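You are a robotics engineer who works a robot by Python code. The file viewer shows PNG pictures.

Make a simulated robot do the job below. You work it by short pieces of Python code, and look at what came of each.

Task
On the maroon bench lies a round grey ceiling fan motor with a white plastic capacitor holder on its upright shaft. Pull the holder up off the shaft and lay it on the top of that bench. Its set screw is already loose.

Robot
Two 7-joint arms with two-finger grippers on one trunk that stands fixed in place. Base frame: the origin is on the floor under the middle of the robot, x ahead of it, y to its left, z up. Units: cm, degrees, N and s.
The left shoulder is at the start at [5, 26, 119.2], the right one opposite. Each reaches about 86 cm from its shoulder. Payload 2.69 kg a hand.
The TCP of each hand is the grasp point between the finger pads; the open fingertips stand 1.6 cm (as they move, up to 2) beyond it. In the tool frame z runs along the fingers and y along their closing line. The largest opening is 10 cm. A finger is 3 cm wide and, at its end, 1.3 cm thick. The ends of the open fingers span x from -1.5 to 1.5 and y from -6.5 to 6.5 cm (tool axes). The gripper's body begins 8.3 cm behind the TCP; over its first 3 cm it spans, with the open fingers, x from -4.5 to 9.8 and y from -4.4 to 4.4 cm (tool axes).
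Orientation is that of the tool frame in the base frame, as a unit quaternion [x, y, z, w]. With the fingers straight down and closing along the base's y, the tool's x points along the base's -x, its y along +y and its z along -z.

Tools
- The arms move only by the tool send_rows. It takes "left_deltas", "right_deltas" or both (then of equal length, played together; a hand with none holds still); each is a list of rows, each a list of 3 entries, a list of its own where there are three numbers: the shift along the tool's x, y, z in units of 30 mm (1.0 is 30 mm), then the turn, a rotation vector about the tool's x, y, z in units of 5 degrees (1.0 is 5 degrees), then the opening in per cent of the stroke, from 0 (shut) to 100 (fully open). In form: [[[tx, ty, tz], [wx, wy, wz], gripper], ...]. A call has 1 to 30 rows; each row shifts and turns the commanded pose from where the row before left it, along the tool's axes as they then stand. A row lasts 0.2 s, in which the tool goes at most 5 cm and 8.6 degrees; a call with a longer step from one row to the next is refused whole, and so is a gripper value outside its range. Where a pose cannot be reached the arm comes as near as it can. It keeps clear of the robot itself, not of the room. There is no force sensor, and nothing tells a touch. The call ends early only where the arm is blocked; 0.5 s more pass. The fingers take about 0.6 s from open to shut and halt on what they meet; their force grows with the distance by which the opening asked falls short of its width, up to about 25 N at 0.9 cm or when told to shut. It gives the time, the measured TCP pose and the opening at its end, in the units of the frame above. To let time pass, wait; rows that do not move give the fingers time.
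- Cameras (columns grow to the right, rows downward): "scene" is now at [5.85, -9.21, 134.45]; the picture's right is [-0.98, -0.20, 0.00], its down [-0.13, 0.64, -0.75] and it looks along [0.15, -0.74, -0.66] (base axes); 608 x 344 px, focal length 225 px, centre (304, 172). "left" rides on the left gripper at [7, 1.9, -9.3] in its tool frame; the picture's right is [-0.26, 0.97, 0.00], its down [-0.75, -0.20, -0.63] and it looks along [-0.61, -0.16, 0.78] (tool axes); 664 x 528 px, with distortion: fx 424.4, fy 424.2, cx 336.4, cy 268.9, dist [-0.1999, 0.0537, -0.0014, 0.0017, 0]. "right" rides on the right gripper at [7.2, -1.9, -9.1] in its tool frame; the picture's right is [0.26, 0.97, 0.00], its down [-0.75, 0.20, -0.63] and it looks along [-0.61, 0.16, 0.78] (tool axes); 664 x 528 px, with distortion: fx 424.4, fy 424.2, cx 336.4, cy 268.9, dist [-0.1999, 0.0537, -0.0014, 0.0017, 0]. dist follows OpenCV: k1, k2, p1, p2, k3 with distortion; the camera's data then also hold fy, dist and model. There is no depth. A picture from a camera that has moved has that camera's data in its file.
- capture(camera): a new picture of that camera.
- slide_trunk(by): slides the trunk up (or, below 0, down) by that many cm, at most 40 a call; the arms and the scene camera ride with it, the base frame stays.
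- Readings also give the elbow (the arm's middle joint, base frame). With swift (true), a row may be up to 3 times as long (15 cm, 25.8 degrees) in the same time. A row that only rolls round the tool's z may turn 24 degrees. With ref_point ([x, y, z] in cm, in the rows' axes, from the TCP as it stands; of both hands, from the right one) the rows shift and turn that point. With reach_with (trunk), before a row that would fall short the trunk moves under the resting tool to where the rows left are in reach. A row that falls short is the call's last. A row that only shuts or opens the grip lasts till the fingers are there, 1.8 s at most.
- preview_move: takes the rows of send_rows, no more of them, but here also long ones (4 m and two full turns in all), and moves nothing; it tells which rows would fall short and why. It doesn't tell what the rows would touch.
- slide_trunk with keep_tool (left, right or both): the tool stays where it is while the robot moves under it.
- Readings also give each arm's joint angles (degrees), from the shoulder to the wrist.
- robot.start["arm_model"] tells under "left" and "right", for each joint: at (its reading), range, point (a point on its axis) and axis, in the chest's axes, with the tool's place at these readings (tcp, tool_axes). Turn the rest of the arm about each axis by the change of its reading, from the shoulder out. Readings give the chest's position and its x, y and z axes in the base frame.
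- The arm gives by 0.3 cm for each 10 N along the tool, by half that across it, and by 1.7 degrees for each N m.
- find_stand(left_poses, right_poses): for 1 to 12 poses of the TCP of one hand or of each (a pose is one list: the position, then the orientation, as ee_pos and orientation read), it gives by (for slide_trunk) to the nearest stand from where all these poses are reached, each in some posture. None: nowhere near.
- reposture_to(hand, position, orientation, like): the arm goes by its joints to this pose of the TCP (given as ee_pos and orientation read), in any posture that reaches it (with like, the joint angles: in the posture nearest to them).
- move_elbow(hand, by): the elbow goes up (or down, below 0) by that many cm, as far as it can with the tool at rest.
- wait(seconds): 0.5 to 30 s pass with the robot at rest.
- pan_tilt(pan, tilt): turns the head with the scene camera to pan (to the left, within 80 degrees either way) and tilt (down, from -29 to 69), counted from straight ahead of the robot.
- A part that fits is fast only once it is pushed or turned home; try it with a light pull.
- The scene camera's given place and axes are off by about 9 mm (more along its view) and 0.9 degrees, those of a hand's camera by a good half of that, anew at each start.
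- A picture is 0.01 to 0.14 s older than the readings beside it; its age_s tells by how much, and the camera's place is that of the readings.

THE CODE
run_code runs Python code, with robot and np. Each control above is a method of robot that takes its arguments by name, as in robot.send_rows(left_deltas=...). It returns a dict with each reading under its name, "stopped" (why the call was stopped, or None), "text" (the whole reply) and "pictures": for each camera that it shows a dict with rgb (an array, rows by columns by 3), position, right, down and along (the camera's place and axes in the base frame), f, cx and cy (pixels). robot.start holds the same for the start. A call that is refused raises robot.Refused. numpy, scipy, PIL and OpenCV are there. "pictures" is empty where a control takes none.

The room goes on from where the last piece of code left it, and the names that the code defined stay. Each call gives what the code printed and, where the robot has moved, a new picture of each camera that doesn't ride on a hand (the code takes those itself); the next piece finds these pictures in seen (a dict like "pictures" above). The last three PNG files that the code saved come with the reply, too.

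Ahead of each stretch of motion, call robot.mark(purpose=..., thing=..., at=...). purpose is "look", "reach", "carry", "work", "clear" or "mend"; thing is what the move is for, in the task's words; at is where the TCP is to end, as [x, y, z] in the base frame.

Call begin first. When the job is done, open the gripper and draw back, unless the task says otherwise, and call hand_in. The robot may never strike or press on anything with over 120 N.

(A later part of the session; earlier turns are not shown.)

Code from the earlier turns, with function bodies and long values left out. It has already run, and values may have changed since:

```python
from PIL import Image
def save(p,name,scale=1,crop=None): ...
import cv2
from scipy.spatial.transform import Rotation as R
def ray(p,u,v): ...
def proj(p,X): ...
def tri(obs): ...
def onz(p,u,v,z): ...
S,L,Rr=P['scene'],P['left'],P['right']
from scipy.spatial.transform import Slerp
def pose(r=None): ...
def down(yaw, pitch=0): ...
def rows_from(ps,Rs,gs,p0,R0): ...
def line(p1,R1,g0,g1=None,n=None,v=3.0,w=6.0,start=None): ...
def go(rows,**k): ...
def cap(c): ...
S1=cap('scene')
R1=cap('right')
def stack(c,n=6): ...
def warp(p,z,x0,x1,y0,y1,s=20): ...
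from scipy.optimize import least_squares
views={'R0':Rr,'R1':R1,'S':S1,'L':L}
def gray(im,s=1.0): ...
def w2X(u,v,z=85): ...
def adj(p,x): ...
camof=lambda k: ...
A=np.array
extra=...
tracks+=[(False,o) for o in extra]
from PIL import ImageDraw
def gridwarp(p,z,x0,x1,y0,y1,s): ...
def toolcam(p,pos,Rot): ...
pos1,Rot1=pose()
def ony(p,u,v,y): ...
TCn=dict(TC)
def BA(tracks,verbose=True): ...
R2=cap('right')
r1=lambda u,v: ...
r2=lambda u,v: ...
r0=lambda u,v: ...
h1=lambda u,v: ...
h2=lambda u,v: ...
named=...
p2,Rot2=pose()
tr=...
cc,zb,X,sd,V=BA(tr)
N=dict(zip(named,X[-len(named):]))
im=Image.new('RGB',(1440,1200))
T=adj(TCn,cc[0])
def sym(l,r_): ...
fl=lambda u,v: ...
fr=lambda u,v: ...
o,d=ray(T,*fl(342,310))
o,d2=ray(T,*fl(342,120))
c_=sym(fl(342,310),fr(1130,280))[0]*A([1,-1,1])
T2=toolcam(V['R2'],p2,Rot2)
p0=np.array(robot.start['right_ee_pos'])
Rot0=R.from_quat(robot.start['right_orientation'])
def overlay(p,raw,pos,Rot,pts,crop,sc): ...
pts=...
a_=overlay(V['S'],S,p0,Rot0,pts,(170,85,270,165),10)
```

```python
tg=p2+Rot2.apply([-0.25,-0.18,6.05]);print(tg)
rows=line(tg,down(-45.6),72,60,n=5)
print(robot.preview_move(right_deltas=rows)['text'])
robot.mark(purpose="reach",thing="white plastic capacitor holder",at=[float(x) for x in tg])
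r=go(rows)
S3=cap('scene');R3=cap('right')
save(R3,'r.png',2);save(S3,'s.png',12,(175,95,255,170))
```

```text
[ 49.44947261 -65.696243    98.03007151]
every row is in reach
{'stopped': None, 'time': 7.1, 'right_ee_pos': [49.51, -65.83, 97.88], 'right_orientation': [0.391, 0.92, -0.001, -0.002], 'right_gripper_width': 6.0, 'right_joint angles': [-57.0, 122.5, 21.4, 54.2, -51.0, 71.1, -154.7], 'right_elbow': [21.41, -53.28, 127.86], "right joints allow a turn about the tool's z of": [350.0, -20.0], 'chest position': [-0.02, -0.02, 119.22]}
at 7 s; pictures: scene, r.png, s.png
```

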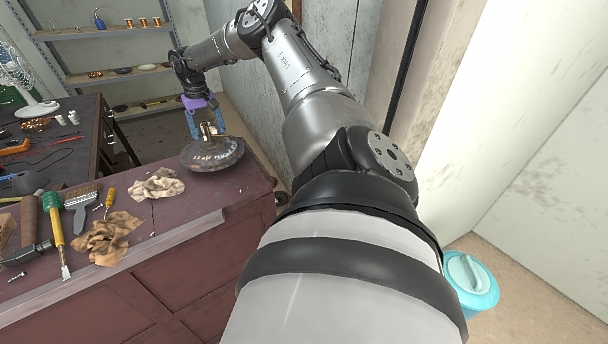

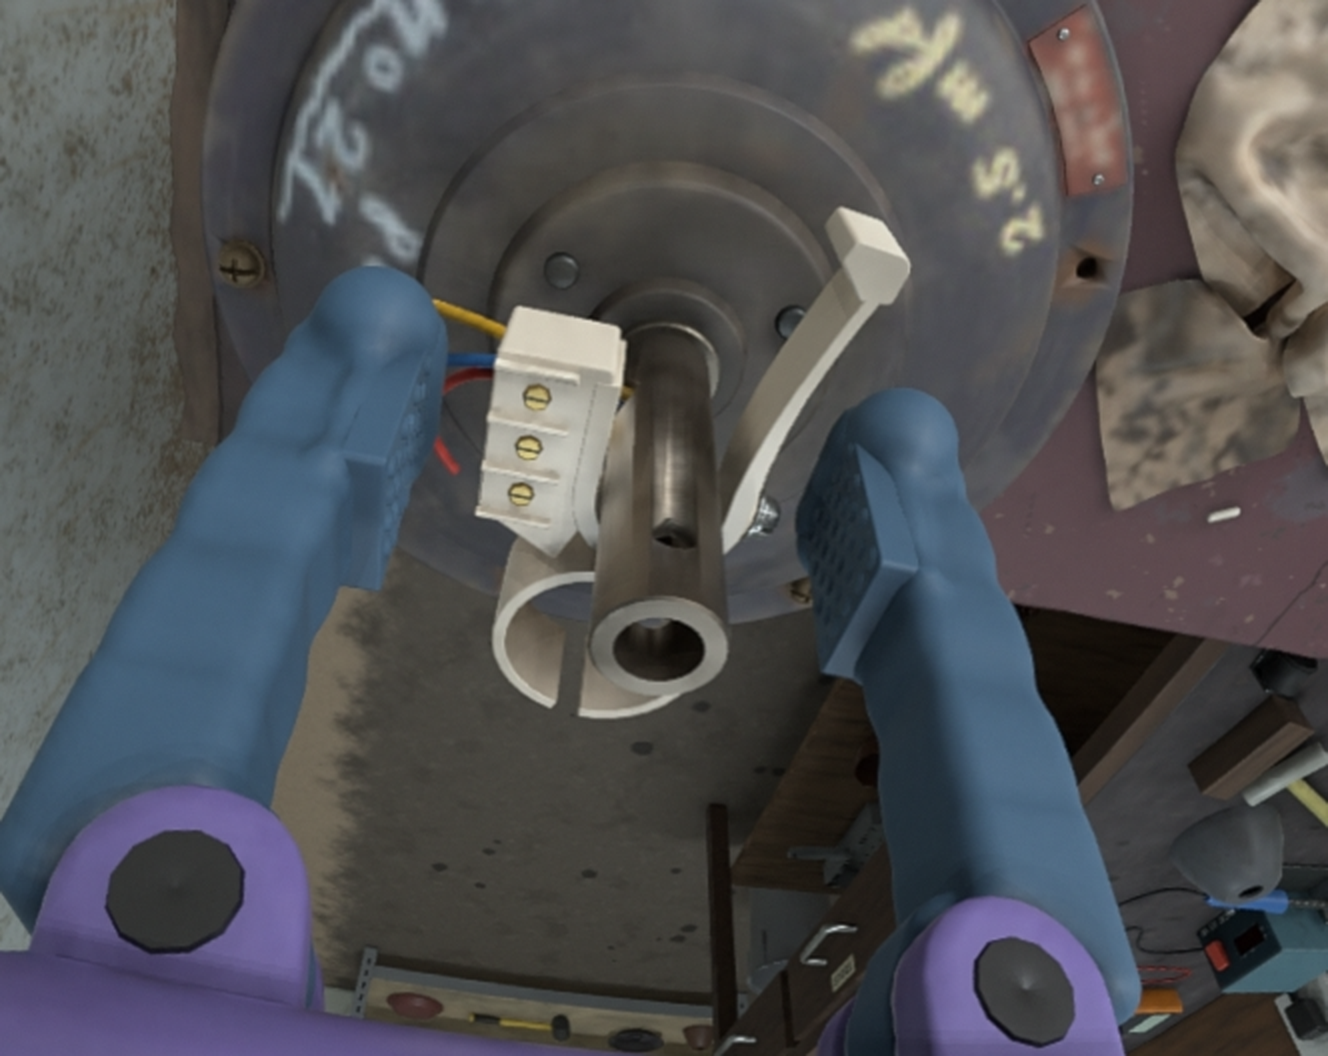

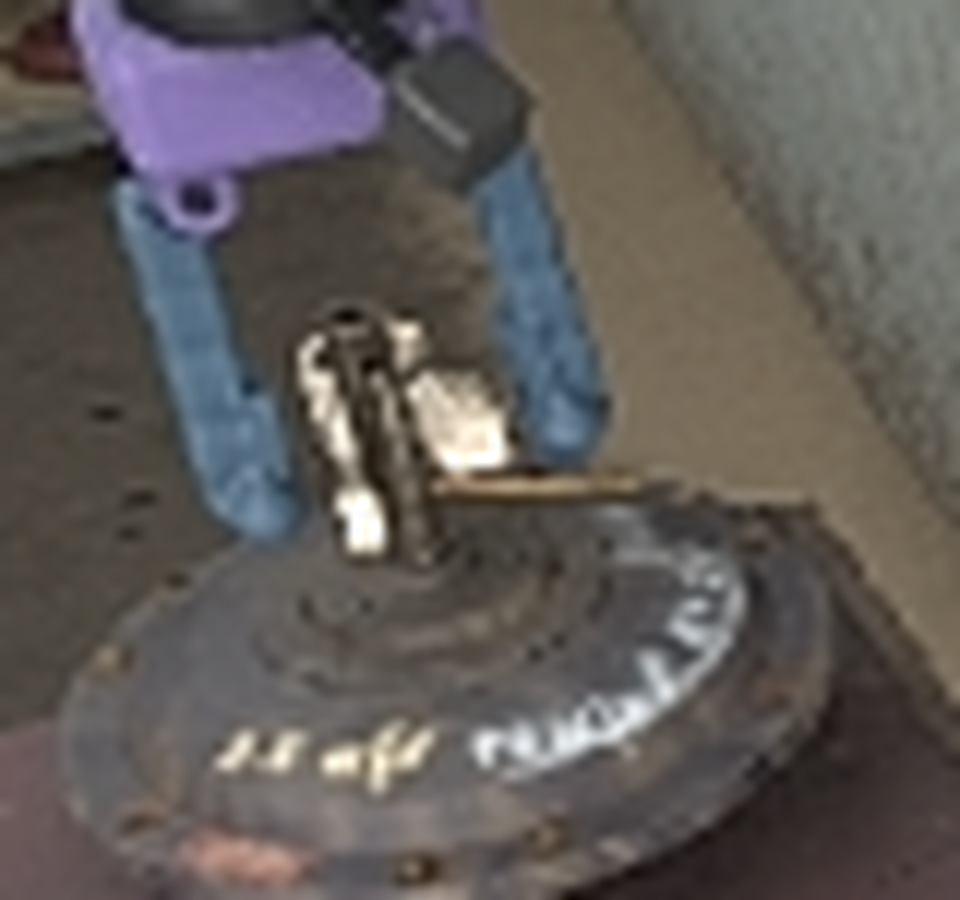

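```python
views['R3']=R3
h3=lambda u,v:('R3',A([u/2-.5,v/2-.5]))
for k,uv in {'smallhole':(561,270),'scr1':(537,397),'scr2':(528,447),'scr3':(521,493),'top':(659,647),'blk_low_out':(516,307),'blk_low_in':(619,325),'blk_far':(476,514),'blk_pt':(556,557),'setscrew':(765,516),'gapL':(553,707),'gapR':(579,716),'red':(456,471),'tiplow':(839,207),'b1':(1087,267),'b2':(239,264),'butt':(1224,514),'ragc':(1115,510)}.items():
    named[k]=[o for o in named[k] if o[0]!='R3']+[h3(*uv)]
tr=[t for t in tracks[:-len(extra)]]+[(False,[(k,uv-0.5) for k,uv in o]) for i,o in enumerate(extra) if i in(0,3,4,6)]+[(False,o) for o in named.values()]
cc,zb,X,sd,V=BA(tr)
N=dict(zip(named,X[-len(named):]))
p3,Rot3=pose()
for (k,x),s_ in zip(N.items(),sd[-len(named):]): print(k,x.round(2),s_.round(2),'tool',Rot3.inv().apply(x-p3).round(2))
T=adj(TCn,cc[0])
print('screw outer',onz(T,*h3(781,517)[1],Rot3.inv().apply(N['setscrew']-p3)[2]),'blk',onz(T,*h3(476,514)[1],Rot3.inv().apply(N['blk_far']-p3)[2]))
print('pad upper near',sym(A([381/2,462/2]),A([883/2,563/2])),'lower',sym(A([422/2,352/2]),A([857/2,446/2])))
```

```text
cams [[ 0.61  0.48 -0.1   0.    0.16  0.39]
 [-0.24 -0.07 -0.21  0.24 -0.08 -0.64]
 [-0.18 -0.18  0.37  0.22  0.3  -0.07]] [0.04 0.28 0.28 0.17 0.17 0.14] bench 85.33 0.37 pads [ 1.06 -1.44  5.24  1.33  4.4 ] rms 0.46
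smallhole [ 47.56 -66.2   92.65] [0.17 0.14 0.38] tool [ 1.07 -1.64  5.23]
scr1 [ 47.54 -65.91  97.66] [0.18 0.14 0.37] tool [ 1.31 -1.48  0.23]
scr2 [ 48.15 -66.54  97.52] [0.18 0.14 0.38] tool [ 0.43 -1.47  0.36]
scr3 [ 48.71 -67.09  97.54] [0.18 0.15 0.38] tool [-0.36 -1.45  0.34]
top [ 49.97 -65.52 100.32] [0.18 0.13 0.36] tool [-0.09  0.54 -2.45]
blk_low_out [ 46.75 -65.93  96.22] [0.17 0.14 0.37] tool [ 1.84 -2.05  1.67]
blk_low_in [ 47.82 -64.91  96.03] [0.18 0.14 0.4 ] tool [ 1.83 -0.57  1.86]
blk_far [ 48.63 -67.87  97.59] [0.18 0.15 0.38] tool [-0.86 -2.05  0.3 ]
blk_pt [ 49.96 -67.4   97.51] [0.18 0.15 0.38] tool [-1.44 -0.76  0.36]
setscrew [ 51.33 -64.5   96.96] [0.2  0.14 0.37] tool [-0.31  2.24  0.91]
gapL [ 52.46 -69.26  97.87] [0.19 0.16 0.37] tool [-4.52 -0.26 -0.  ]
gapR [ 52.86 -68.98  97.9 ] [0.2  0.16 0.37] tool [-4.59  0.22 -0.04]
gapL_low [ 52.57 -69.31  95.74] [0.4  0.35 0.76] tool [-4.64 -0.21  2.13]
yellow [ 46.12 -70.78  92.24] [0.17 0.19 0.45] tool [-1.23 -5.85  5.66]
blue [ 48.08 -70.88  92.57] [0.19 0.21 0.49] tool [-2.66 -4.52  5.32]
red [ 50.04 -70.73  92.55] [0.2  0.2  0.45] tool [-3.91 -3.    5.33]
tiplow [ 47.86 -61.43  96.11] [0.18 0.12 0.38] tool [4.31 1.87 1.78]
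b1 [ 54.34 -56.83  89.34] [0.21 0.14 0.38] tool [3.1  9.75 8.51]
b2 [ 44.09 -73.39  89.35] [0.16 0.21 0.45] tool [-1.71 -9.12  8.56]
b3 [ 59.42 -63.29  89.5 ] [0.35 0.17 0.56] tool [-5.07  8.93  8.33]
b4 [ 59.72 -66.7   89.32] [0.46 0.23 0.71] tool [-7.74  6.78  8.51]
butt [ 68.07 -53.51  85.53] [0.28 0.17 0.39] tool [-4.04 21.95 12.26]
ragc [ 65.59 -57.16  85.52] [0.33 0.17 0.45] tool [-4.96 17.64 12.29]
screw outer [-0.12  2.39  0.91] blk [-0.74 -2.14  0.3 ]
pad upper near (array([ 0.92,  3.23, -1.14]), array([ 0. , -0.2, -0. ,  0.2])) lower (array([0.94, 3.39, 1.67]), array([ 0.1, -0.6, -0.1,  0.6]))
at 7 s; pictures: none, as the robot has not moved
```

```python
robot.mark(purpose="reach",thing="white plastic capacitor holder",at=[49.57,-65.77,97.9])
r=go([[[0,0.03,0],[0,0,0],50],[[0,0,0],[0,0,0],42],[[0,0,0],[0,0,0],34],[[0,0,0],[0,0,0],28]])
S4=cap('scene');R4=cap('right')
save(R4,'r.png',2)
```

```text
{'stopped': None, 'time': 8.7, 'right_ee_pos': [49.52, -65.75, 97.93], 'right_orientation': [0.391, 0.92, -0.002, -0.002], 'right_gripper_width': 4.32, 'right_joint angles': [-57.1, 122.6, 21.4, 54.1, -50.9, 71.1, -154.7], 'right_elbow': [21.7, -53.33, 127.91], "right joints allow a turn about the tool's z of": [350.0, -20.0], 'chest position': [-0.02, -0.02, 119.22]}
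at 9 s; pictures: scene, r.png
```

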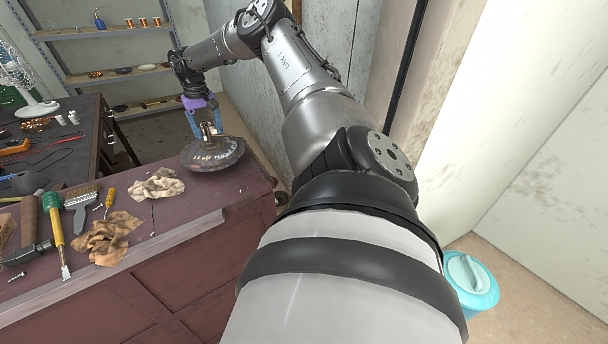

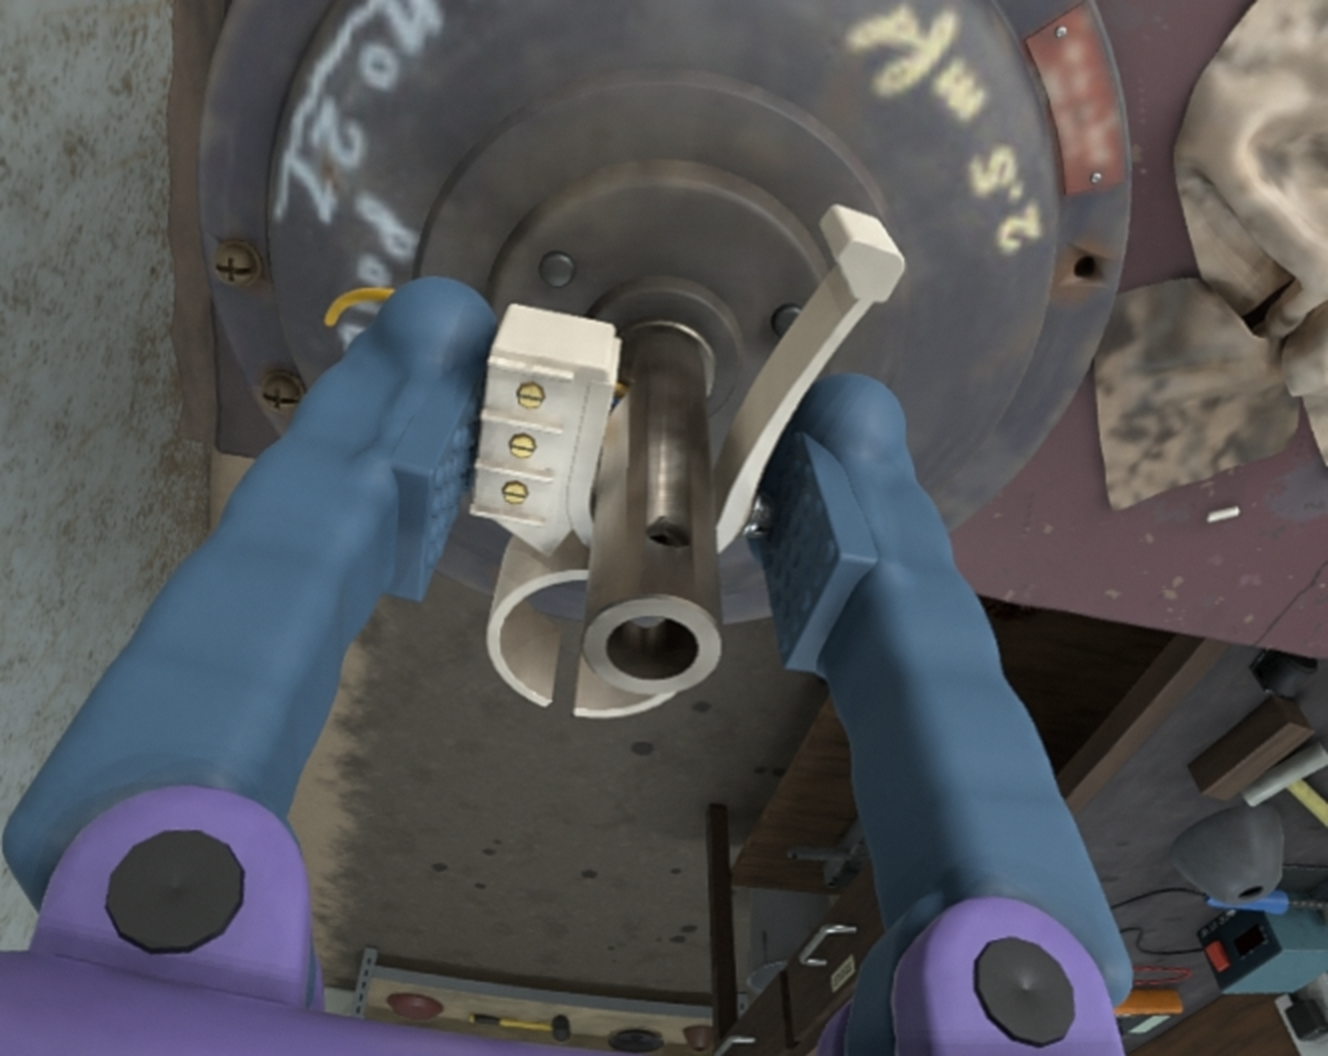

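```python
p4,Rot4=pose()
robot.mark(purpose="work",thing="white plastic capacitor holder",at=[49.52,-65.75,105.0])
r=go(line(p4+[0,0,2.0],Rot4,28,n=5))
S5=cap('scene');R5=cap('right')
save(R5,'r.png',2)
print(proj(adj(R5,cc[0]),[N[k] for k in('b1','b2','top','smallhole')])*2)
```

```text
{'stopped': None, 'time': 10.1, 'right_ee_pos': [49.55, -65.6, 100.09], 'right_orientation': [0.391, 0.92, -0.002, -0.002], 'right_gripper_width': 4.32, 'right_joint angles': [-54.3, 122.8, 20.8, 54.2, -51.5, 73.3, -154.5], 'right_elbow': [21.12, -53.34, 128.54], "right joints allow a turn about the tool's z of": [350.0, -20.0], 'chest position': [-0.03, -0.02, 119.22]}
[[1050.43251973  237.09328176]
 [ 270.07309574  234.35570292]
 [ 655.47602377  540.10307594]
 [ 568.39338428  234.46249214]]
at 10 s; pictures: scene, r.png
```

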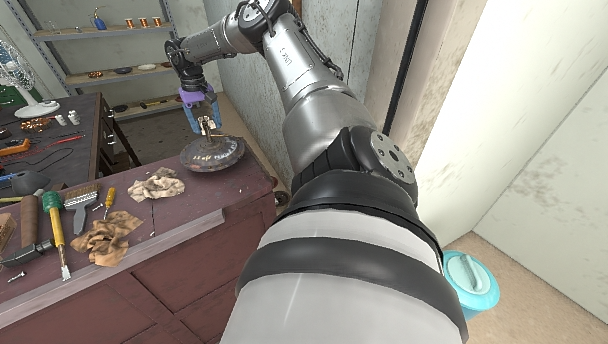

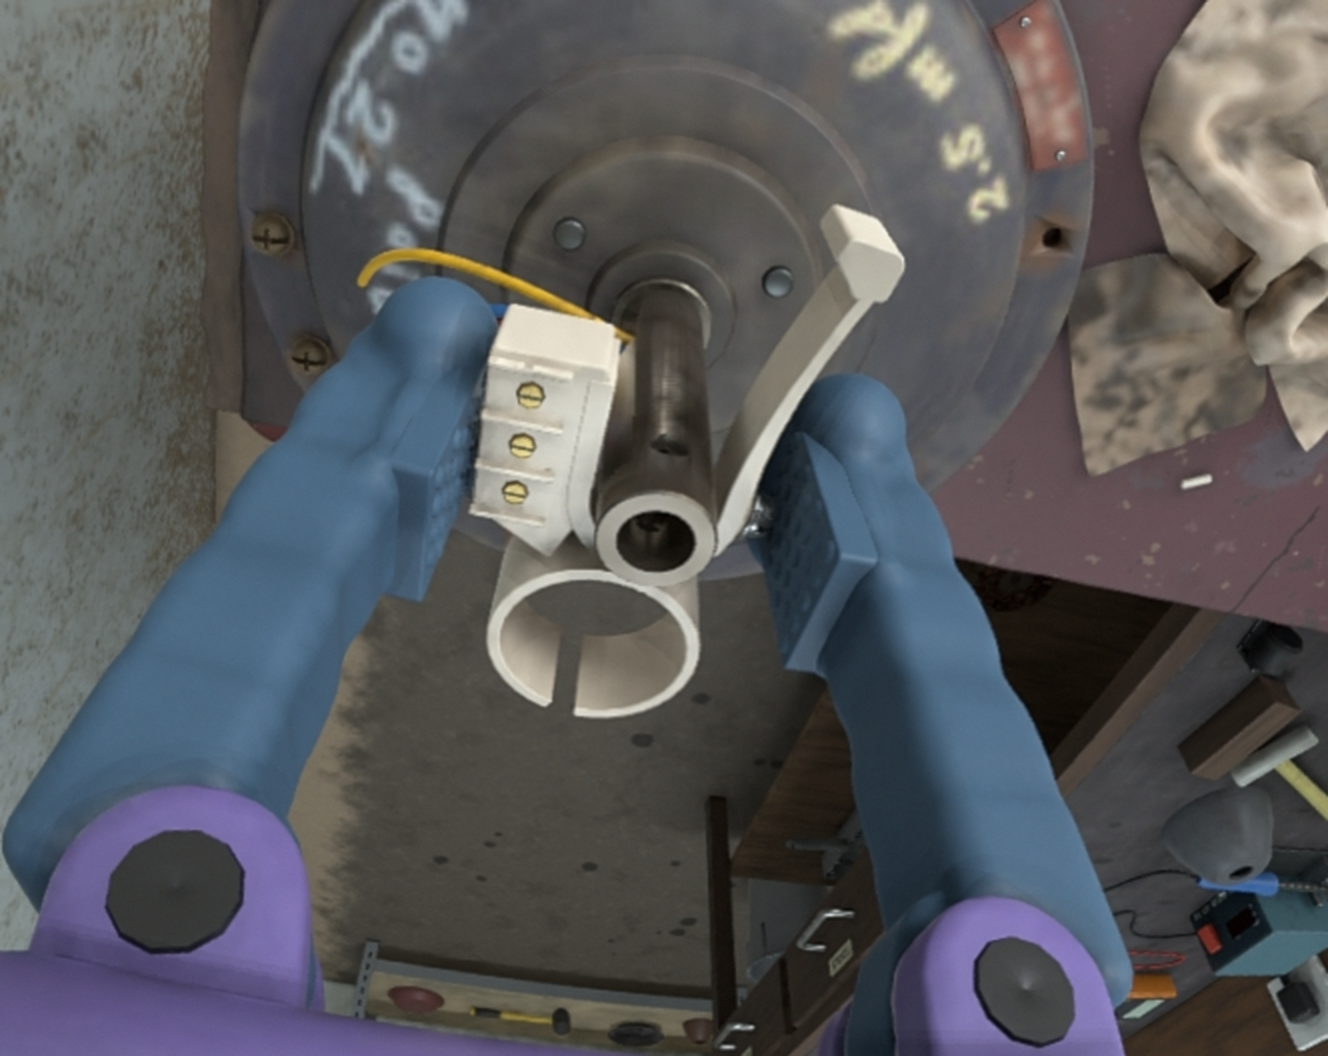

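```python
from scipy.interpolate import PchipInterpolator
p5,Rot5=pose()
pc=p4+[0,0,2.0]   # commanded place
up=line(pc+[0,0,4.6],Rot4,28,n=6,start=(pc,Rot4))
def spline(wps,R0,R1_,g,n,hold=0.0):
    wps=np.array(wps,float);d=np.r_[0,np.cumsum(np.linalg.norm(np.diff(wps,axis=0),axis=1))];f=PchipInterpolator(d/d[-1],wps)
    t=np.arange(1,n+1)/n;s=0.4*t+0.6*(3*t*t-2*t**3)
    sl=Slerp([0,1],R.concatenate([R0,R1_]));a=np.clip((s-hold)/(0.85-hold),0,1);a=3*a*a-2*a**3
    ps=f(s);return rows_from(ps,[sl(x) for x in a],[g]*n,wps[0],R0),ps
pA=pc+[0,0,4.6]
for yaw in(0,15):
    Rp=R.from_euler('z',yaw,degrees=True)*Rot4
    arc,ps=spline([pA,pA+[-0.4,1.5,1.3],[47,-56.5,104.8],[44.9,-49.6,97.5],[44.5,-48.5,92],[44.5,-48.5,88.8]],Rot4,Rp,28,13,0.1)
    dn=line([44.5,-48.5,87.0],Rp,28,n=2,start=(ps[-1],Rp))
    print(yaw,robot.preview_move(right_deltas=up+arc+dn)['text'])
print(ps.round(1))
im=gridwarp(V['R0'],85.4,30,60,-62,-34,24);im2=gridwarp(V['R1'],85.4,30,60,-62,-34,24)
for I in(im,im2):
    d=ImageDraw.Draw(I)
    for k in('blk_low_out','blk_far','gapL','gapR','tiplow','setscrew'):
        q=A([44.5,-48.5,0])+R.from_euler('z',15,degrees=True).apply(N[k]-p4);u,v=(q[0]-30)*24,(-34-q[1])*24;d.ellipse([u-5,v-5,u+5,v+5],fill='yellow')
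Image.fromarray(np.hstack([A(im),A(im2)])).save('w.png')
```

```text
0 every row is in reach
15 every row is in reach
[[ 49.3 -64.9 105.5]
 [ 48.9 -63.5 105.8]
 [ 48.4 -61.4 105.7]
 [ 47.7 -58.8 105.3]
 [ 47.  -56.4 104.8]
 [ 46.3 -54.  103.5]
 [ 45.6 -51.8 101.3]
 [ 45.1 -50.1  98.8]
 [ 44.8 -49.2  96.4]
 [ 44.6 -48.7  93.9]
 [ 44.5 -48.5  91.7]
 [ 44.5 -48.5  90. ]
 [ 44.5 -48.5  88.8]]
at 10 s; pictures: scene, w.png
```

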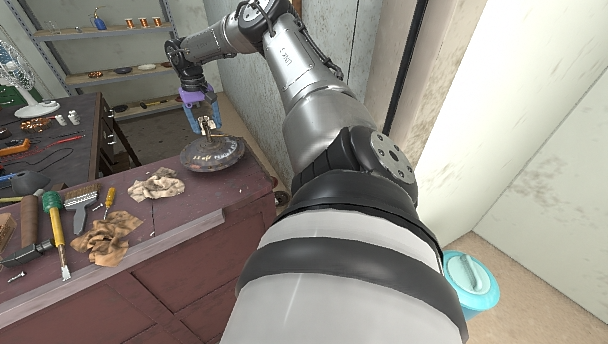

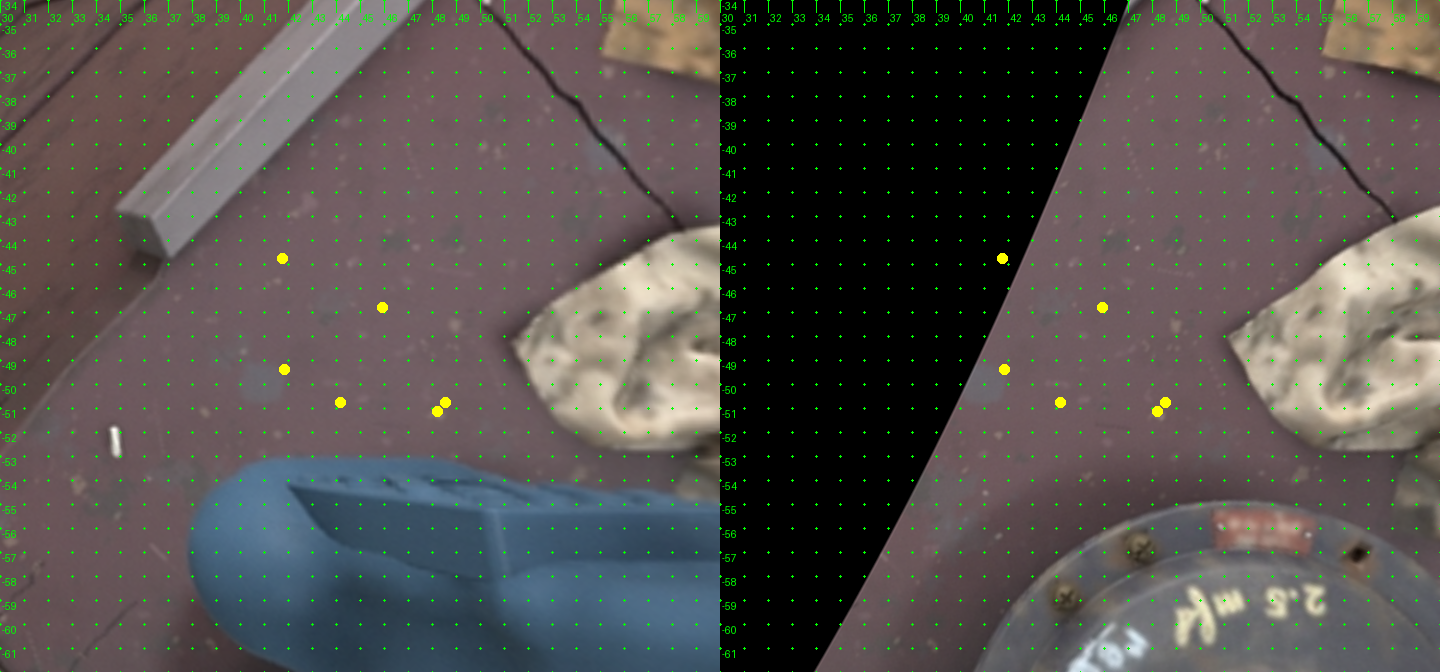

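```python
Rp=R.from_euler('z',10,degrees=True)*Rot4
arc,ps=spline([pA,pA+[-0.4,1.5,1.3],[46.8,-56.5,104.8],[44.4,-49.9,97.5],[44.0,-48.8,92],[44.0,-48.8,88.8]],Rot4,Rp,28,13,0.1)
robot.mark(purpose="work",thing="white plastic capacitor holder",at=[float(x) for x in pA])
r=go(up)
R6=cap('right');save(R6,'r6.png',1.5)
dif=np.abs(R6['rgb'][160:260,245:300].astype(float)-R5['rgb'][160:260,245:300]).mean();print('block diff',dif)
if r['stopped'] is None and abs(r['right_gripper_width']-4.32)<0.15 and r['right_ee_pos'][2]>104.2 and dif<25:
    robot.mark(purpose="carry",thing="white plastic capacitor holder",at=[44.0,-48.8,87.3])
    r=go(arc)
    S7=cap('scene');R7=cap('right');save(R7,'r.png',2);save(S7,'s.png',8,(140,110,280,220))
```

```text
{'stopped': None, 'time': 11.7, 'right_ee_pos': [49.47, -65.73, 104.59], 'right_orientation': [0.39, 0.921, -0.001, -0.002], 'right_gripper_width': 4.32, 'right_joint angles': [-49.0, 123.8, 20.1, 53.1, -52.0, 78.7, -154.7], 'right_elbow': [20.32, -52.97, 130.19], "right joints allow a turn about the tool's z of": [350.0, -20.0], 'chest position': [-0.02, -0.01, 119.22]}
block diff 10.32090909090909
{'stopped': None, 'time': 14.7, 'right_ee_pos': [44.07, -48.68, 88.76], 'right_orientation': [0.31, 0.951, -0.002, 0.0], 'right_gripper_width': 4.32, 'right_joint angles': [-49.2, 121.3, 13.5, 96.7, -70.0, 50.1, -126.9], 'right_elbow': [19.71, -53.87, 129.2], "right joints allow a turn about the tool's z of": [320.0, -40.0], 'chest position': [-0.01, -0.03, 119.22]}
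at 15 s; pictures: scene, r6.png, r.png, s.png
```

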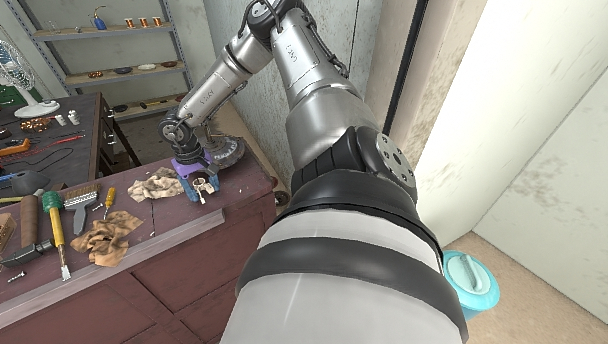

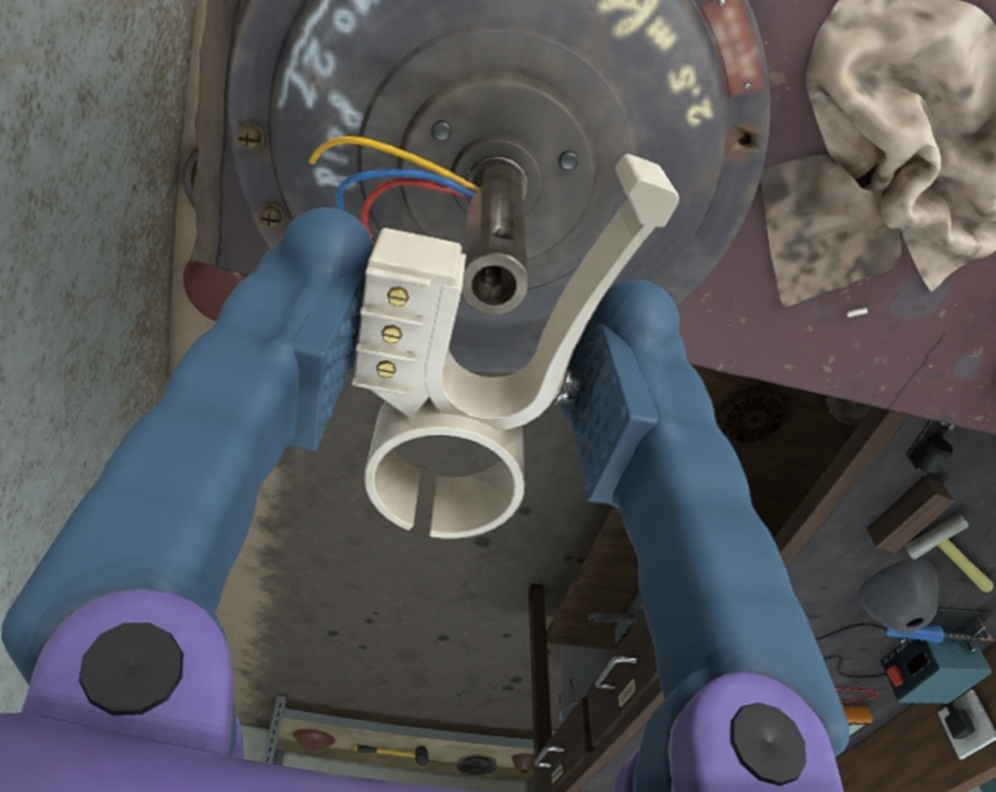

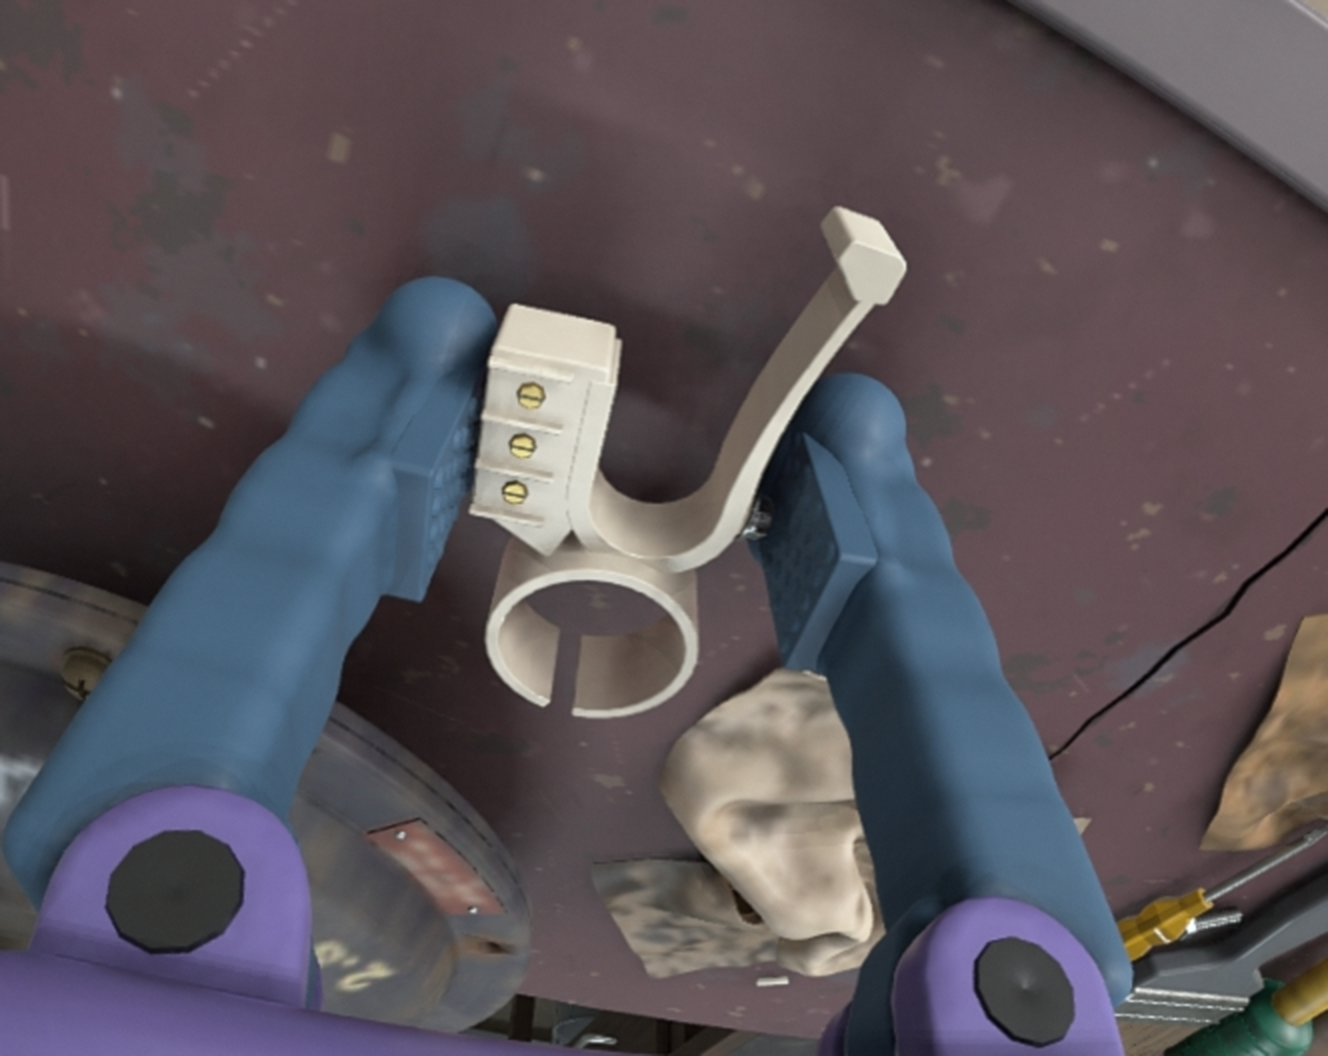

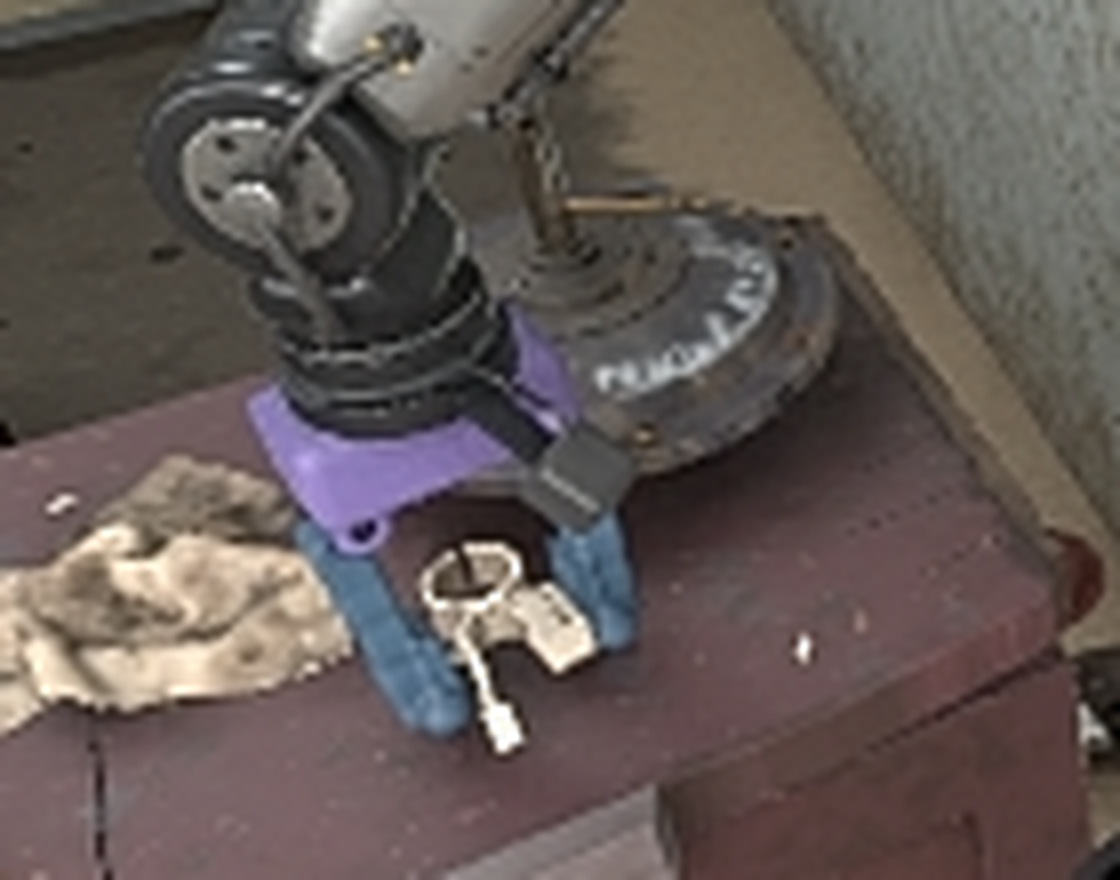

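```python
p7,Rot7=pose()
V7=adj(R7,cc[0]);T=adj(TCn,cc[0])
# ring underside
q=Rot3.inv().apply(N['gapL']-p3)
for nm,top,low in [('L',(549,706),(560,627)),('R',(573,715),(581,634))]:
    qt=onz(T,top[0]/2-.5,top[1]/2-.5,0.0);o,d=ray(T,low[0]/2-.5,low[1]/2-.5)
    print(nm,qt,(o+d*((qt[0]+0.17)-o[0])/d[0]).round(2))
# bench height by plane sweep against the earlier views
for key in('R1','R0'):
  for (x,y) in[(46.5,-43.8),(43.5,-42),(52,-37.5),(39,-52),(49.5,-44)]:
    best=[]
    for z in np.arange(84.4,86.6,0.1):
        a_=gray(warp(V7,z,x-2,x+2,y-2,y+2,12),1.5);b_=gray(warp(V[key],z,x-2.3,x+2.3,y-2.3,y+2.3,12),0.8)
        M=cv2.matchTemplate(b_,a_,cv2.TM_CCOEFF_NORMED);best.append((round(float(M[3:5,3:5].max()),2),round(z,1)))
    print(key,x,y,max(best))
Image.fromarray(np.hstack([A(gridwarp(v,85.35,34,58,-58,-34,20)) for v in(V7,V['R1'],V['R0'])])).save('w.png')
```

```text
L [-4.37 -0.44  0.  ] [-4.2  -0.44  1.78]
R [-4.5  0.   0. ] [-4.33 -0.02  1.82]
R1 46.5 -43.8 (0.06, np.float64(86.5))
R1 43.5 -42 (0.12, np.float64(84.5))
R1 52 -37.5 (0.46, np.float64(85.2))
R1 39 -52 (0.03, np.float64(86.5))
R1 49.5 -44 (0.35, np.float64(85.5))
R0 46.5 -43.8 (0.13, np.float64(86.3))
R0 43.5 -42 (0.68, np.float64(85.9))
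R0 52 -37.5 (0.46, np.float64(85.2))
R0 39 -52 (0.28, np.float64(85.5))
R0 49.5 -44 (0.39, np.float64(85.6))
at 15 s; pictures: w.png
```

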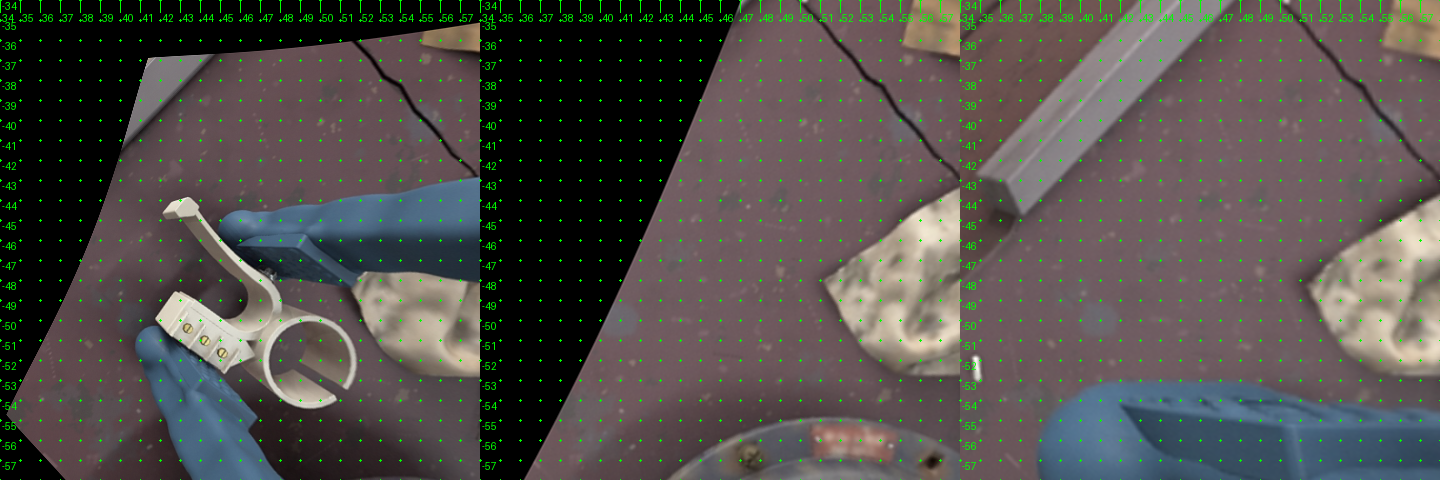

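```python
views['R7']=R7
new=[]
for (x,y) in[(43.5,-42),(53.5,-38.2),(50,-40),(46,-40.5),(40,-54),(55.5,-40.7),(40.6,-48.8),(38.5,-53.5)]:
    z=85.35;s=16;h=1.4;m=0.8
    Tm=gray(warp(V7,z,x-h,x+h,y-h,y+h,s),2.0);o=[('R7',proj(V7,[x,y,z])[0])];txt=''
    for key in('R0','R1','S'):
        Wm=warp(V[key],z,x-h-m,x+h+m,y-h-m,y+h+m,s)
        if (Wm.sum(2)==0).any(): continue
        M=cv2.matchTemplate(gray(Wm,1.0),Tm,cv2.TM_CCOEFF_NORMED);_,mx,_,(i,j)=cv2.minMaxLoc(M)
        dx,dy=i/s-m,-(j/s-m);txt+=f' {key} {mx:.2f} {dx:.2f} {dy:.2f}'
        if mx>0.62 and max(abs(dx),abs(dy))<0.5:o.append((key,proj(V[key],[x+dx,y+dy,z])[0]))
    print(x,y,txt)
    if len(o)>1:new.append((True,o))
h7=lambda u,v:('R7',A([u/2-.5,v/2-.5]))
for k,uv in{'butt':(772,982),'ragc':(650,976),'b1':(488,947)}.items(): named[k]=[o for o in named[k] if o[0]!='R7']+[h7(*uv)]
tr=[t for t in tracks[:-len(extra)]]+new+[(False,[(k,uv-0.5) for k,uv in o]) for i,o in enumerate(extra) if i in(0,3,4,6)]+[(False,o) for o in named.values()]
cc2,zb,X,sd,V2=BA(tr)
N2=dict(zip(named,X[-len(named):]))
for k in('blk_low_out','blk_low_in','tiplow','gapL'):print(k,N2[k].round(2),Rot3.inv().apply(N2[k]-p3).round(2))
print('TCP now',p7,'gap',p7[2]-1.8-zb)
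```

```text
43.5 -42  R0 0.85 0.14 -0.01 S 0.74 0.07 -0.01
53.5 -38.2  R0 0.97 0.07 -0.01 R1 0.96 0.14 -0.07 S 0.85 0.14 -0.01
50 -40  R0 0.94 0.14 -0.01 R1 0.92 0.14 -0.01 S 0.72 0.07 -0.01
46 -40.5  R0 0.81 0.14 -0.01 S 0.65 0.14 0.11
40 -54  R0 0.50 0.82 0.80 S 0.59 0.20 0.11
55.5 -40.7  R0 0.98 0.07 -0.01 R1 0.97 0.14 -0.07 S 0.91 0.26 -0.14
40.6 -48.8  R0 0.12 -0.18 0.05 S 0.16 -0.24 0.11
38.5 -53.5  R0 0.78 0.14 0.05 S 0.86 0.01 -0.01
cams [[ 0.6   0.49 -0.13  0.12  0.19  0.34]
 [-0.25 -0.07 -0.15  0.29 -0.05 -0.73]
 [-0.26 -0.24  0.35  0.26  0.27 -0.11]] [0.04 0.27 0.28 0.14 0.15 0.13] bench 85.42 0.36 pads [ 1.06 -1.43  5.26  1.35  4.42] rms 0.47
blk_low_out [ 46.67 -65.89  96.26] [ 1.92 -2.08  1.63]
blk_low_in [ 47.75 -64.87  96.07] [ 1.91 -0.6   1.82]
tiplow [ 47.78 -61.39  96.15] [4.39 1.84 1.73]
gapL [ 52.37 -69.2   97.92] [-4.41 -0.28 -0.05]
TCP now [ 44.07 -48.68  88.76] gap 1.5411675917037826
at 15 s; pictures: none, as the robot has not moved
```

```python
robot.mark(purpose="carry",thing="white plastic capacitor holder",at=[44.05,-48.7,87.2])
r=go(line(p7+[0,0,-1.55],Rot7,28,n=4))
R8=cap('right');save(R8,'r.png',2)
```

```text
{'stopped': None, 'time': 15.6, 'right_ee_pos': [44.14, -48.66, 87.99], 'right_orientation': [0.309, 0.951, -0.002, 0.002], 'right_gripper_width': 4.32, 'right_joint angles': [-51.2, 121.6, 14.1, 95.9, -69.9, 48.9, -127.2], 'right_elbow': [19.85, -53.79, 129.05], "right joints allow a turn about the tool's z of": [320.0, -40.0], 'chest position': [-0.14, 0.05, 119.35]}
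at 16 s; pictures: scene, r.png
```

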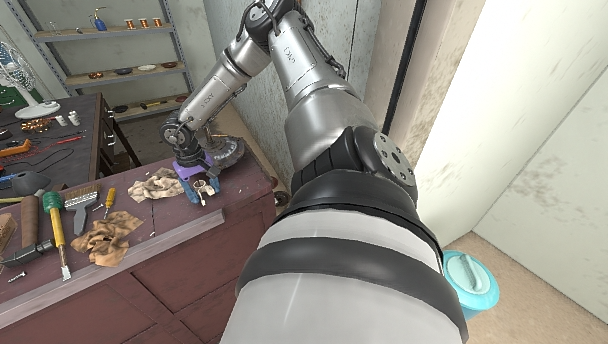

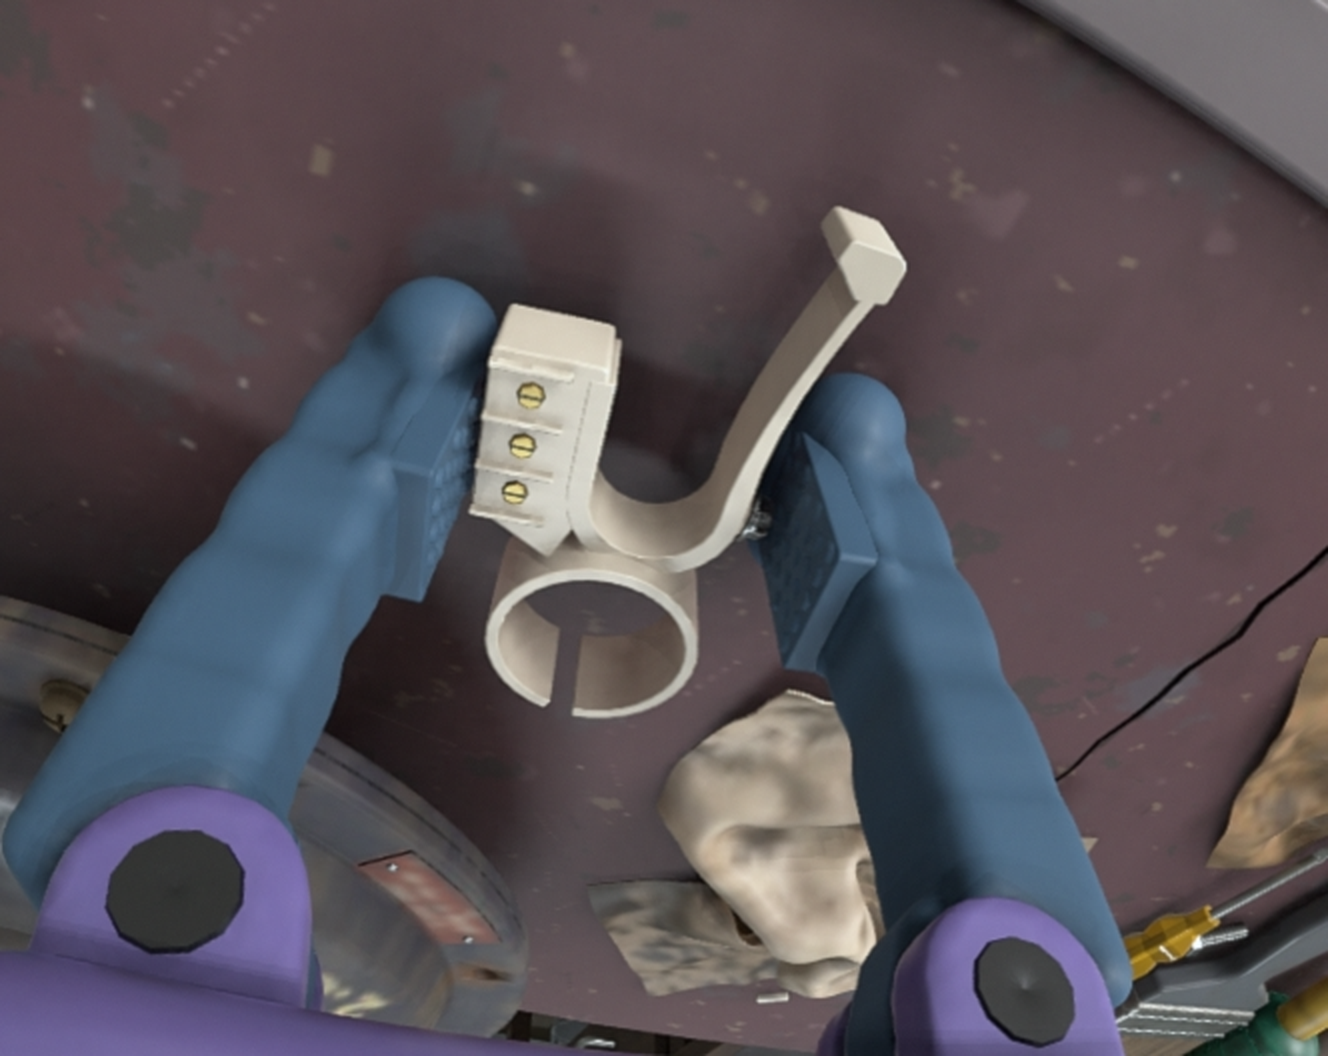

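```python
robot.mark(purpose="clear",thing="white plastic capacitor holder",at=[44.1,-48.7,88.0])
r=go([[[0,0,-0.2],[0,0,0],34],[[0,0,-0.06],[0,0,0],40],[[0,0,0],[0,0,0],44],[[0,0,0],[0,0,0],48],[[0,0,0],[0,0,0],55],[[0,0,0],[0,0,0],63]])
R9=cap('right');save(R9,'r.png',2)
```

```text
{'stopped': None, 'time': 17.3, 'right_ee_pos': [44.11, -48.67, 88.04], 'right_orientation': [0.31, 0.951, -0.002, 0.0], 'right_gripper_width': 6.29, 'right_joint angles': [-50.6, 121.5, 13.8, 96.2, -70.0, 49.3, -127.1], 'right_elbow': [19.78, -53.81, 129.03], "right joints allow a turn about the tool's z of": [320.0, -40.0], 'chest position': [-0.0, 0.04, 119.28]}
at 17 s; pictures: scene, r.png
```

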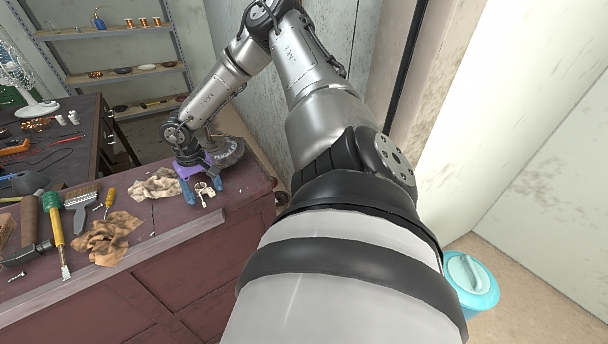

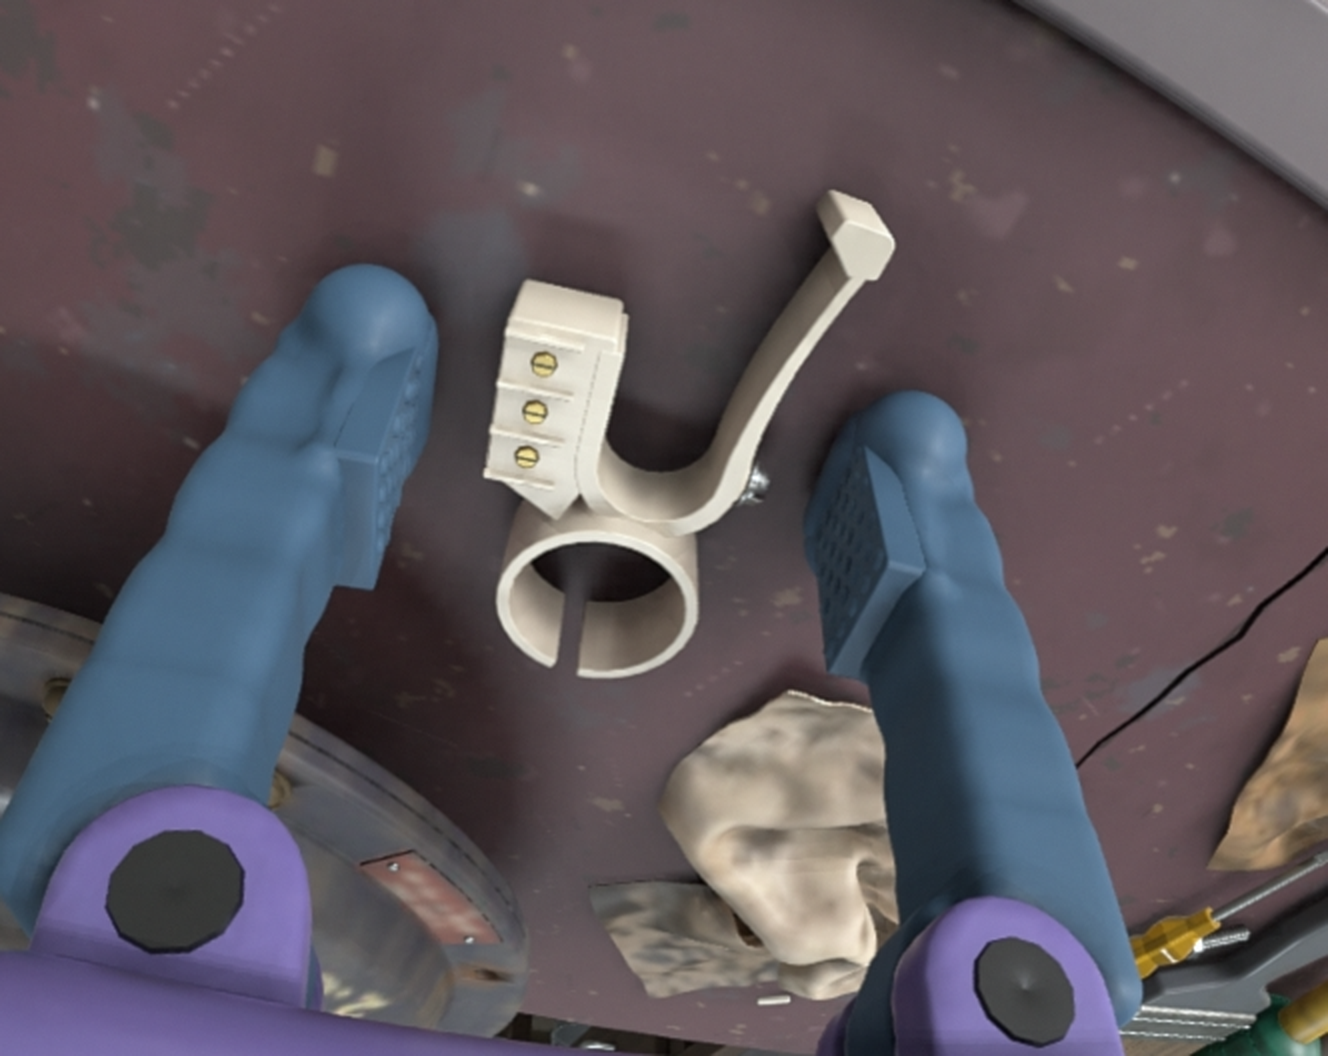

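```python
p9,Rot9=pose()
end=[39.5,-46,110]
rows,ps=spline([p9,p9+[0,0,5],p9+[-1.3,0.8,12],end],Rot9,Rot9,63,9)
for row,g in zip(rows,[63,63,70,80,90,100,100,100,100]): row[2]=float(g)
robot.mark(purpose="clear",thing="white plastic capacitor holder",at=end)
r=go(rows)
S10=cap('scene');R10=cap('right');save(R10,'r.png',2)
im=Image.new('RGB',(1500,700))
im.paste(Image.fromarray(S1['rgb']).crop((130,100,280,240)).resize((750,700),Image.LANCZOS),(0,0))
im.paste(Image.fromarray(S10['rgb']).crop((130,100,280,240)).resize((750,700),Image.LANCZOS),(750,0));im.save('s.png')
```

```text
{'stopped': None, 'time': 19.6, 'right_ee_pos': [39.43, -45.94, 109.91], 'right_orientation': [0.31, 0.951, -0.005, -0.001], 'right_gripper_width': 9.99, 'right_joint angles': [-7.0, 119.6, 6.2, 108.2, -62.6, 80.0, -124.6], 'right_elbow': [8.96, -54.74, 135.39], "right joints allow a turn about the tool's z of": [310.0, -50.0], 'chest position': [0.01, 0.04, 119.28]}
at 20 s; pictures: scene, r.png, s.png
```

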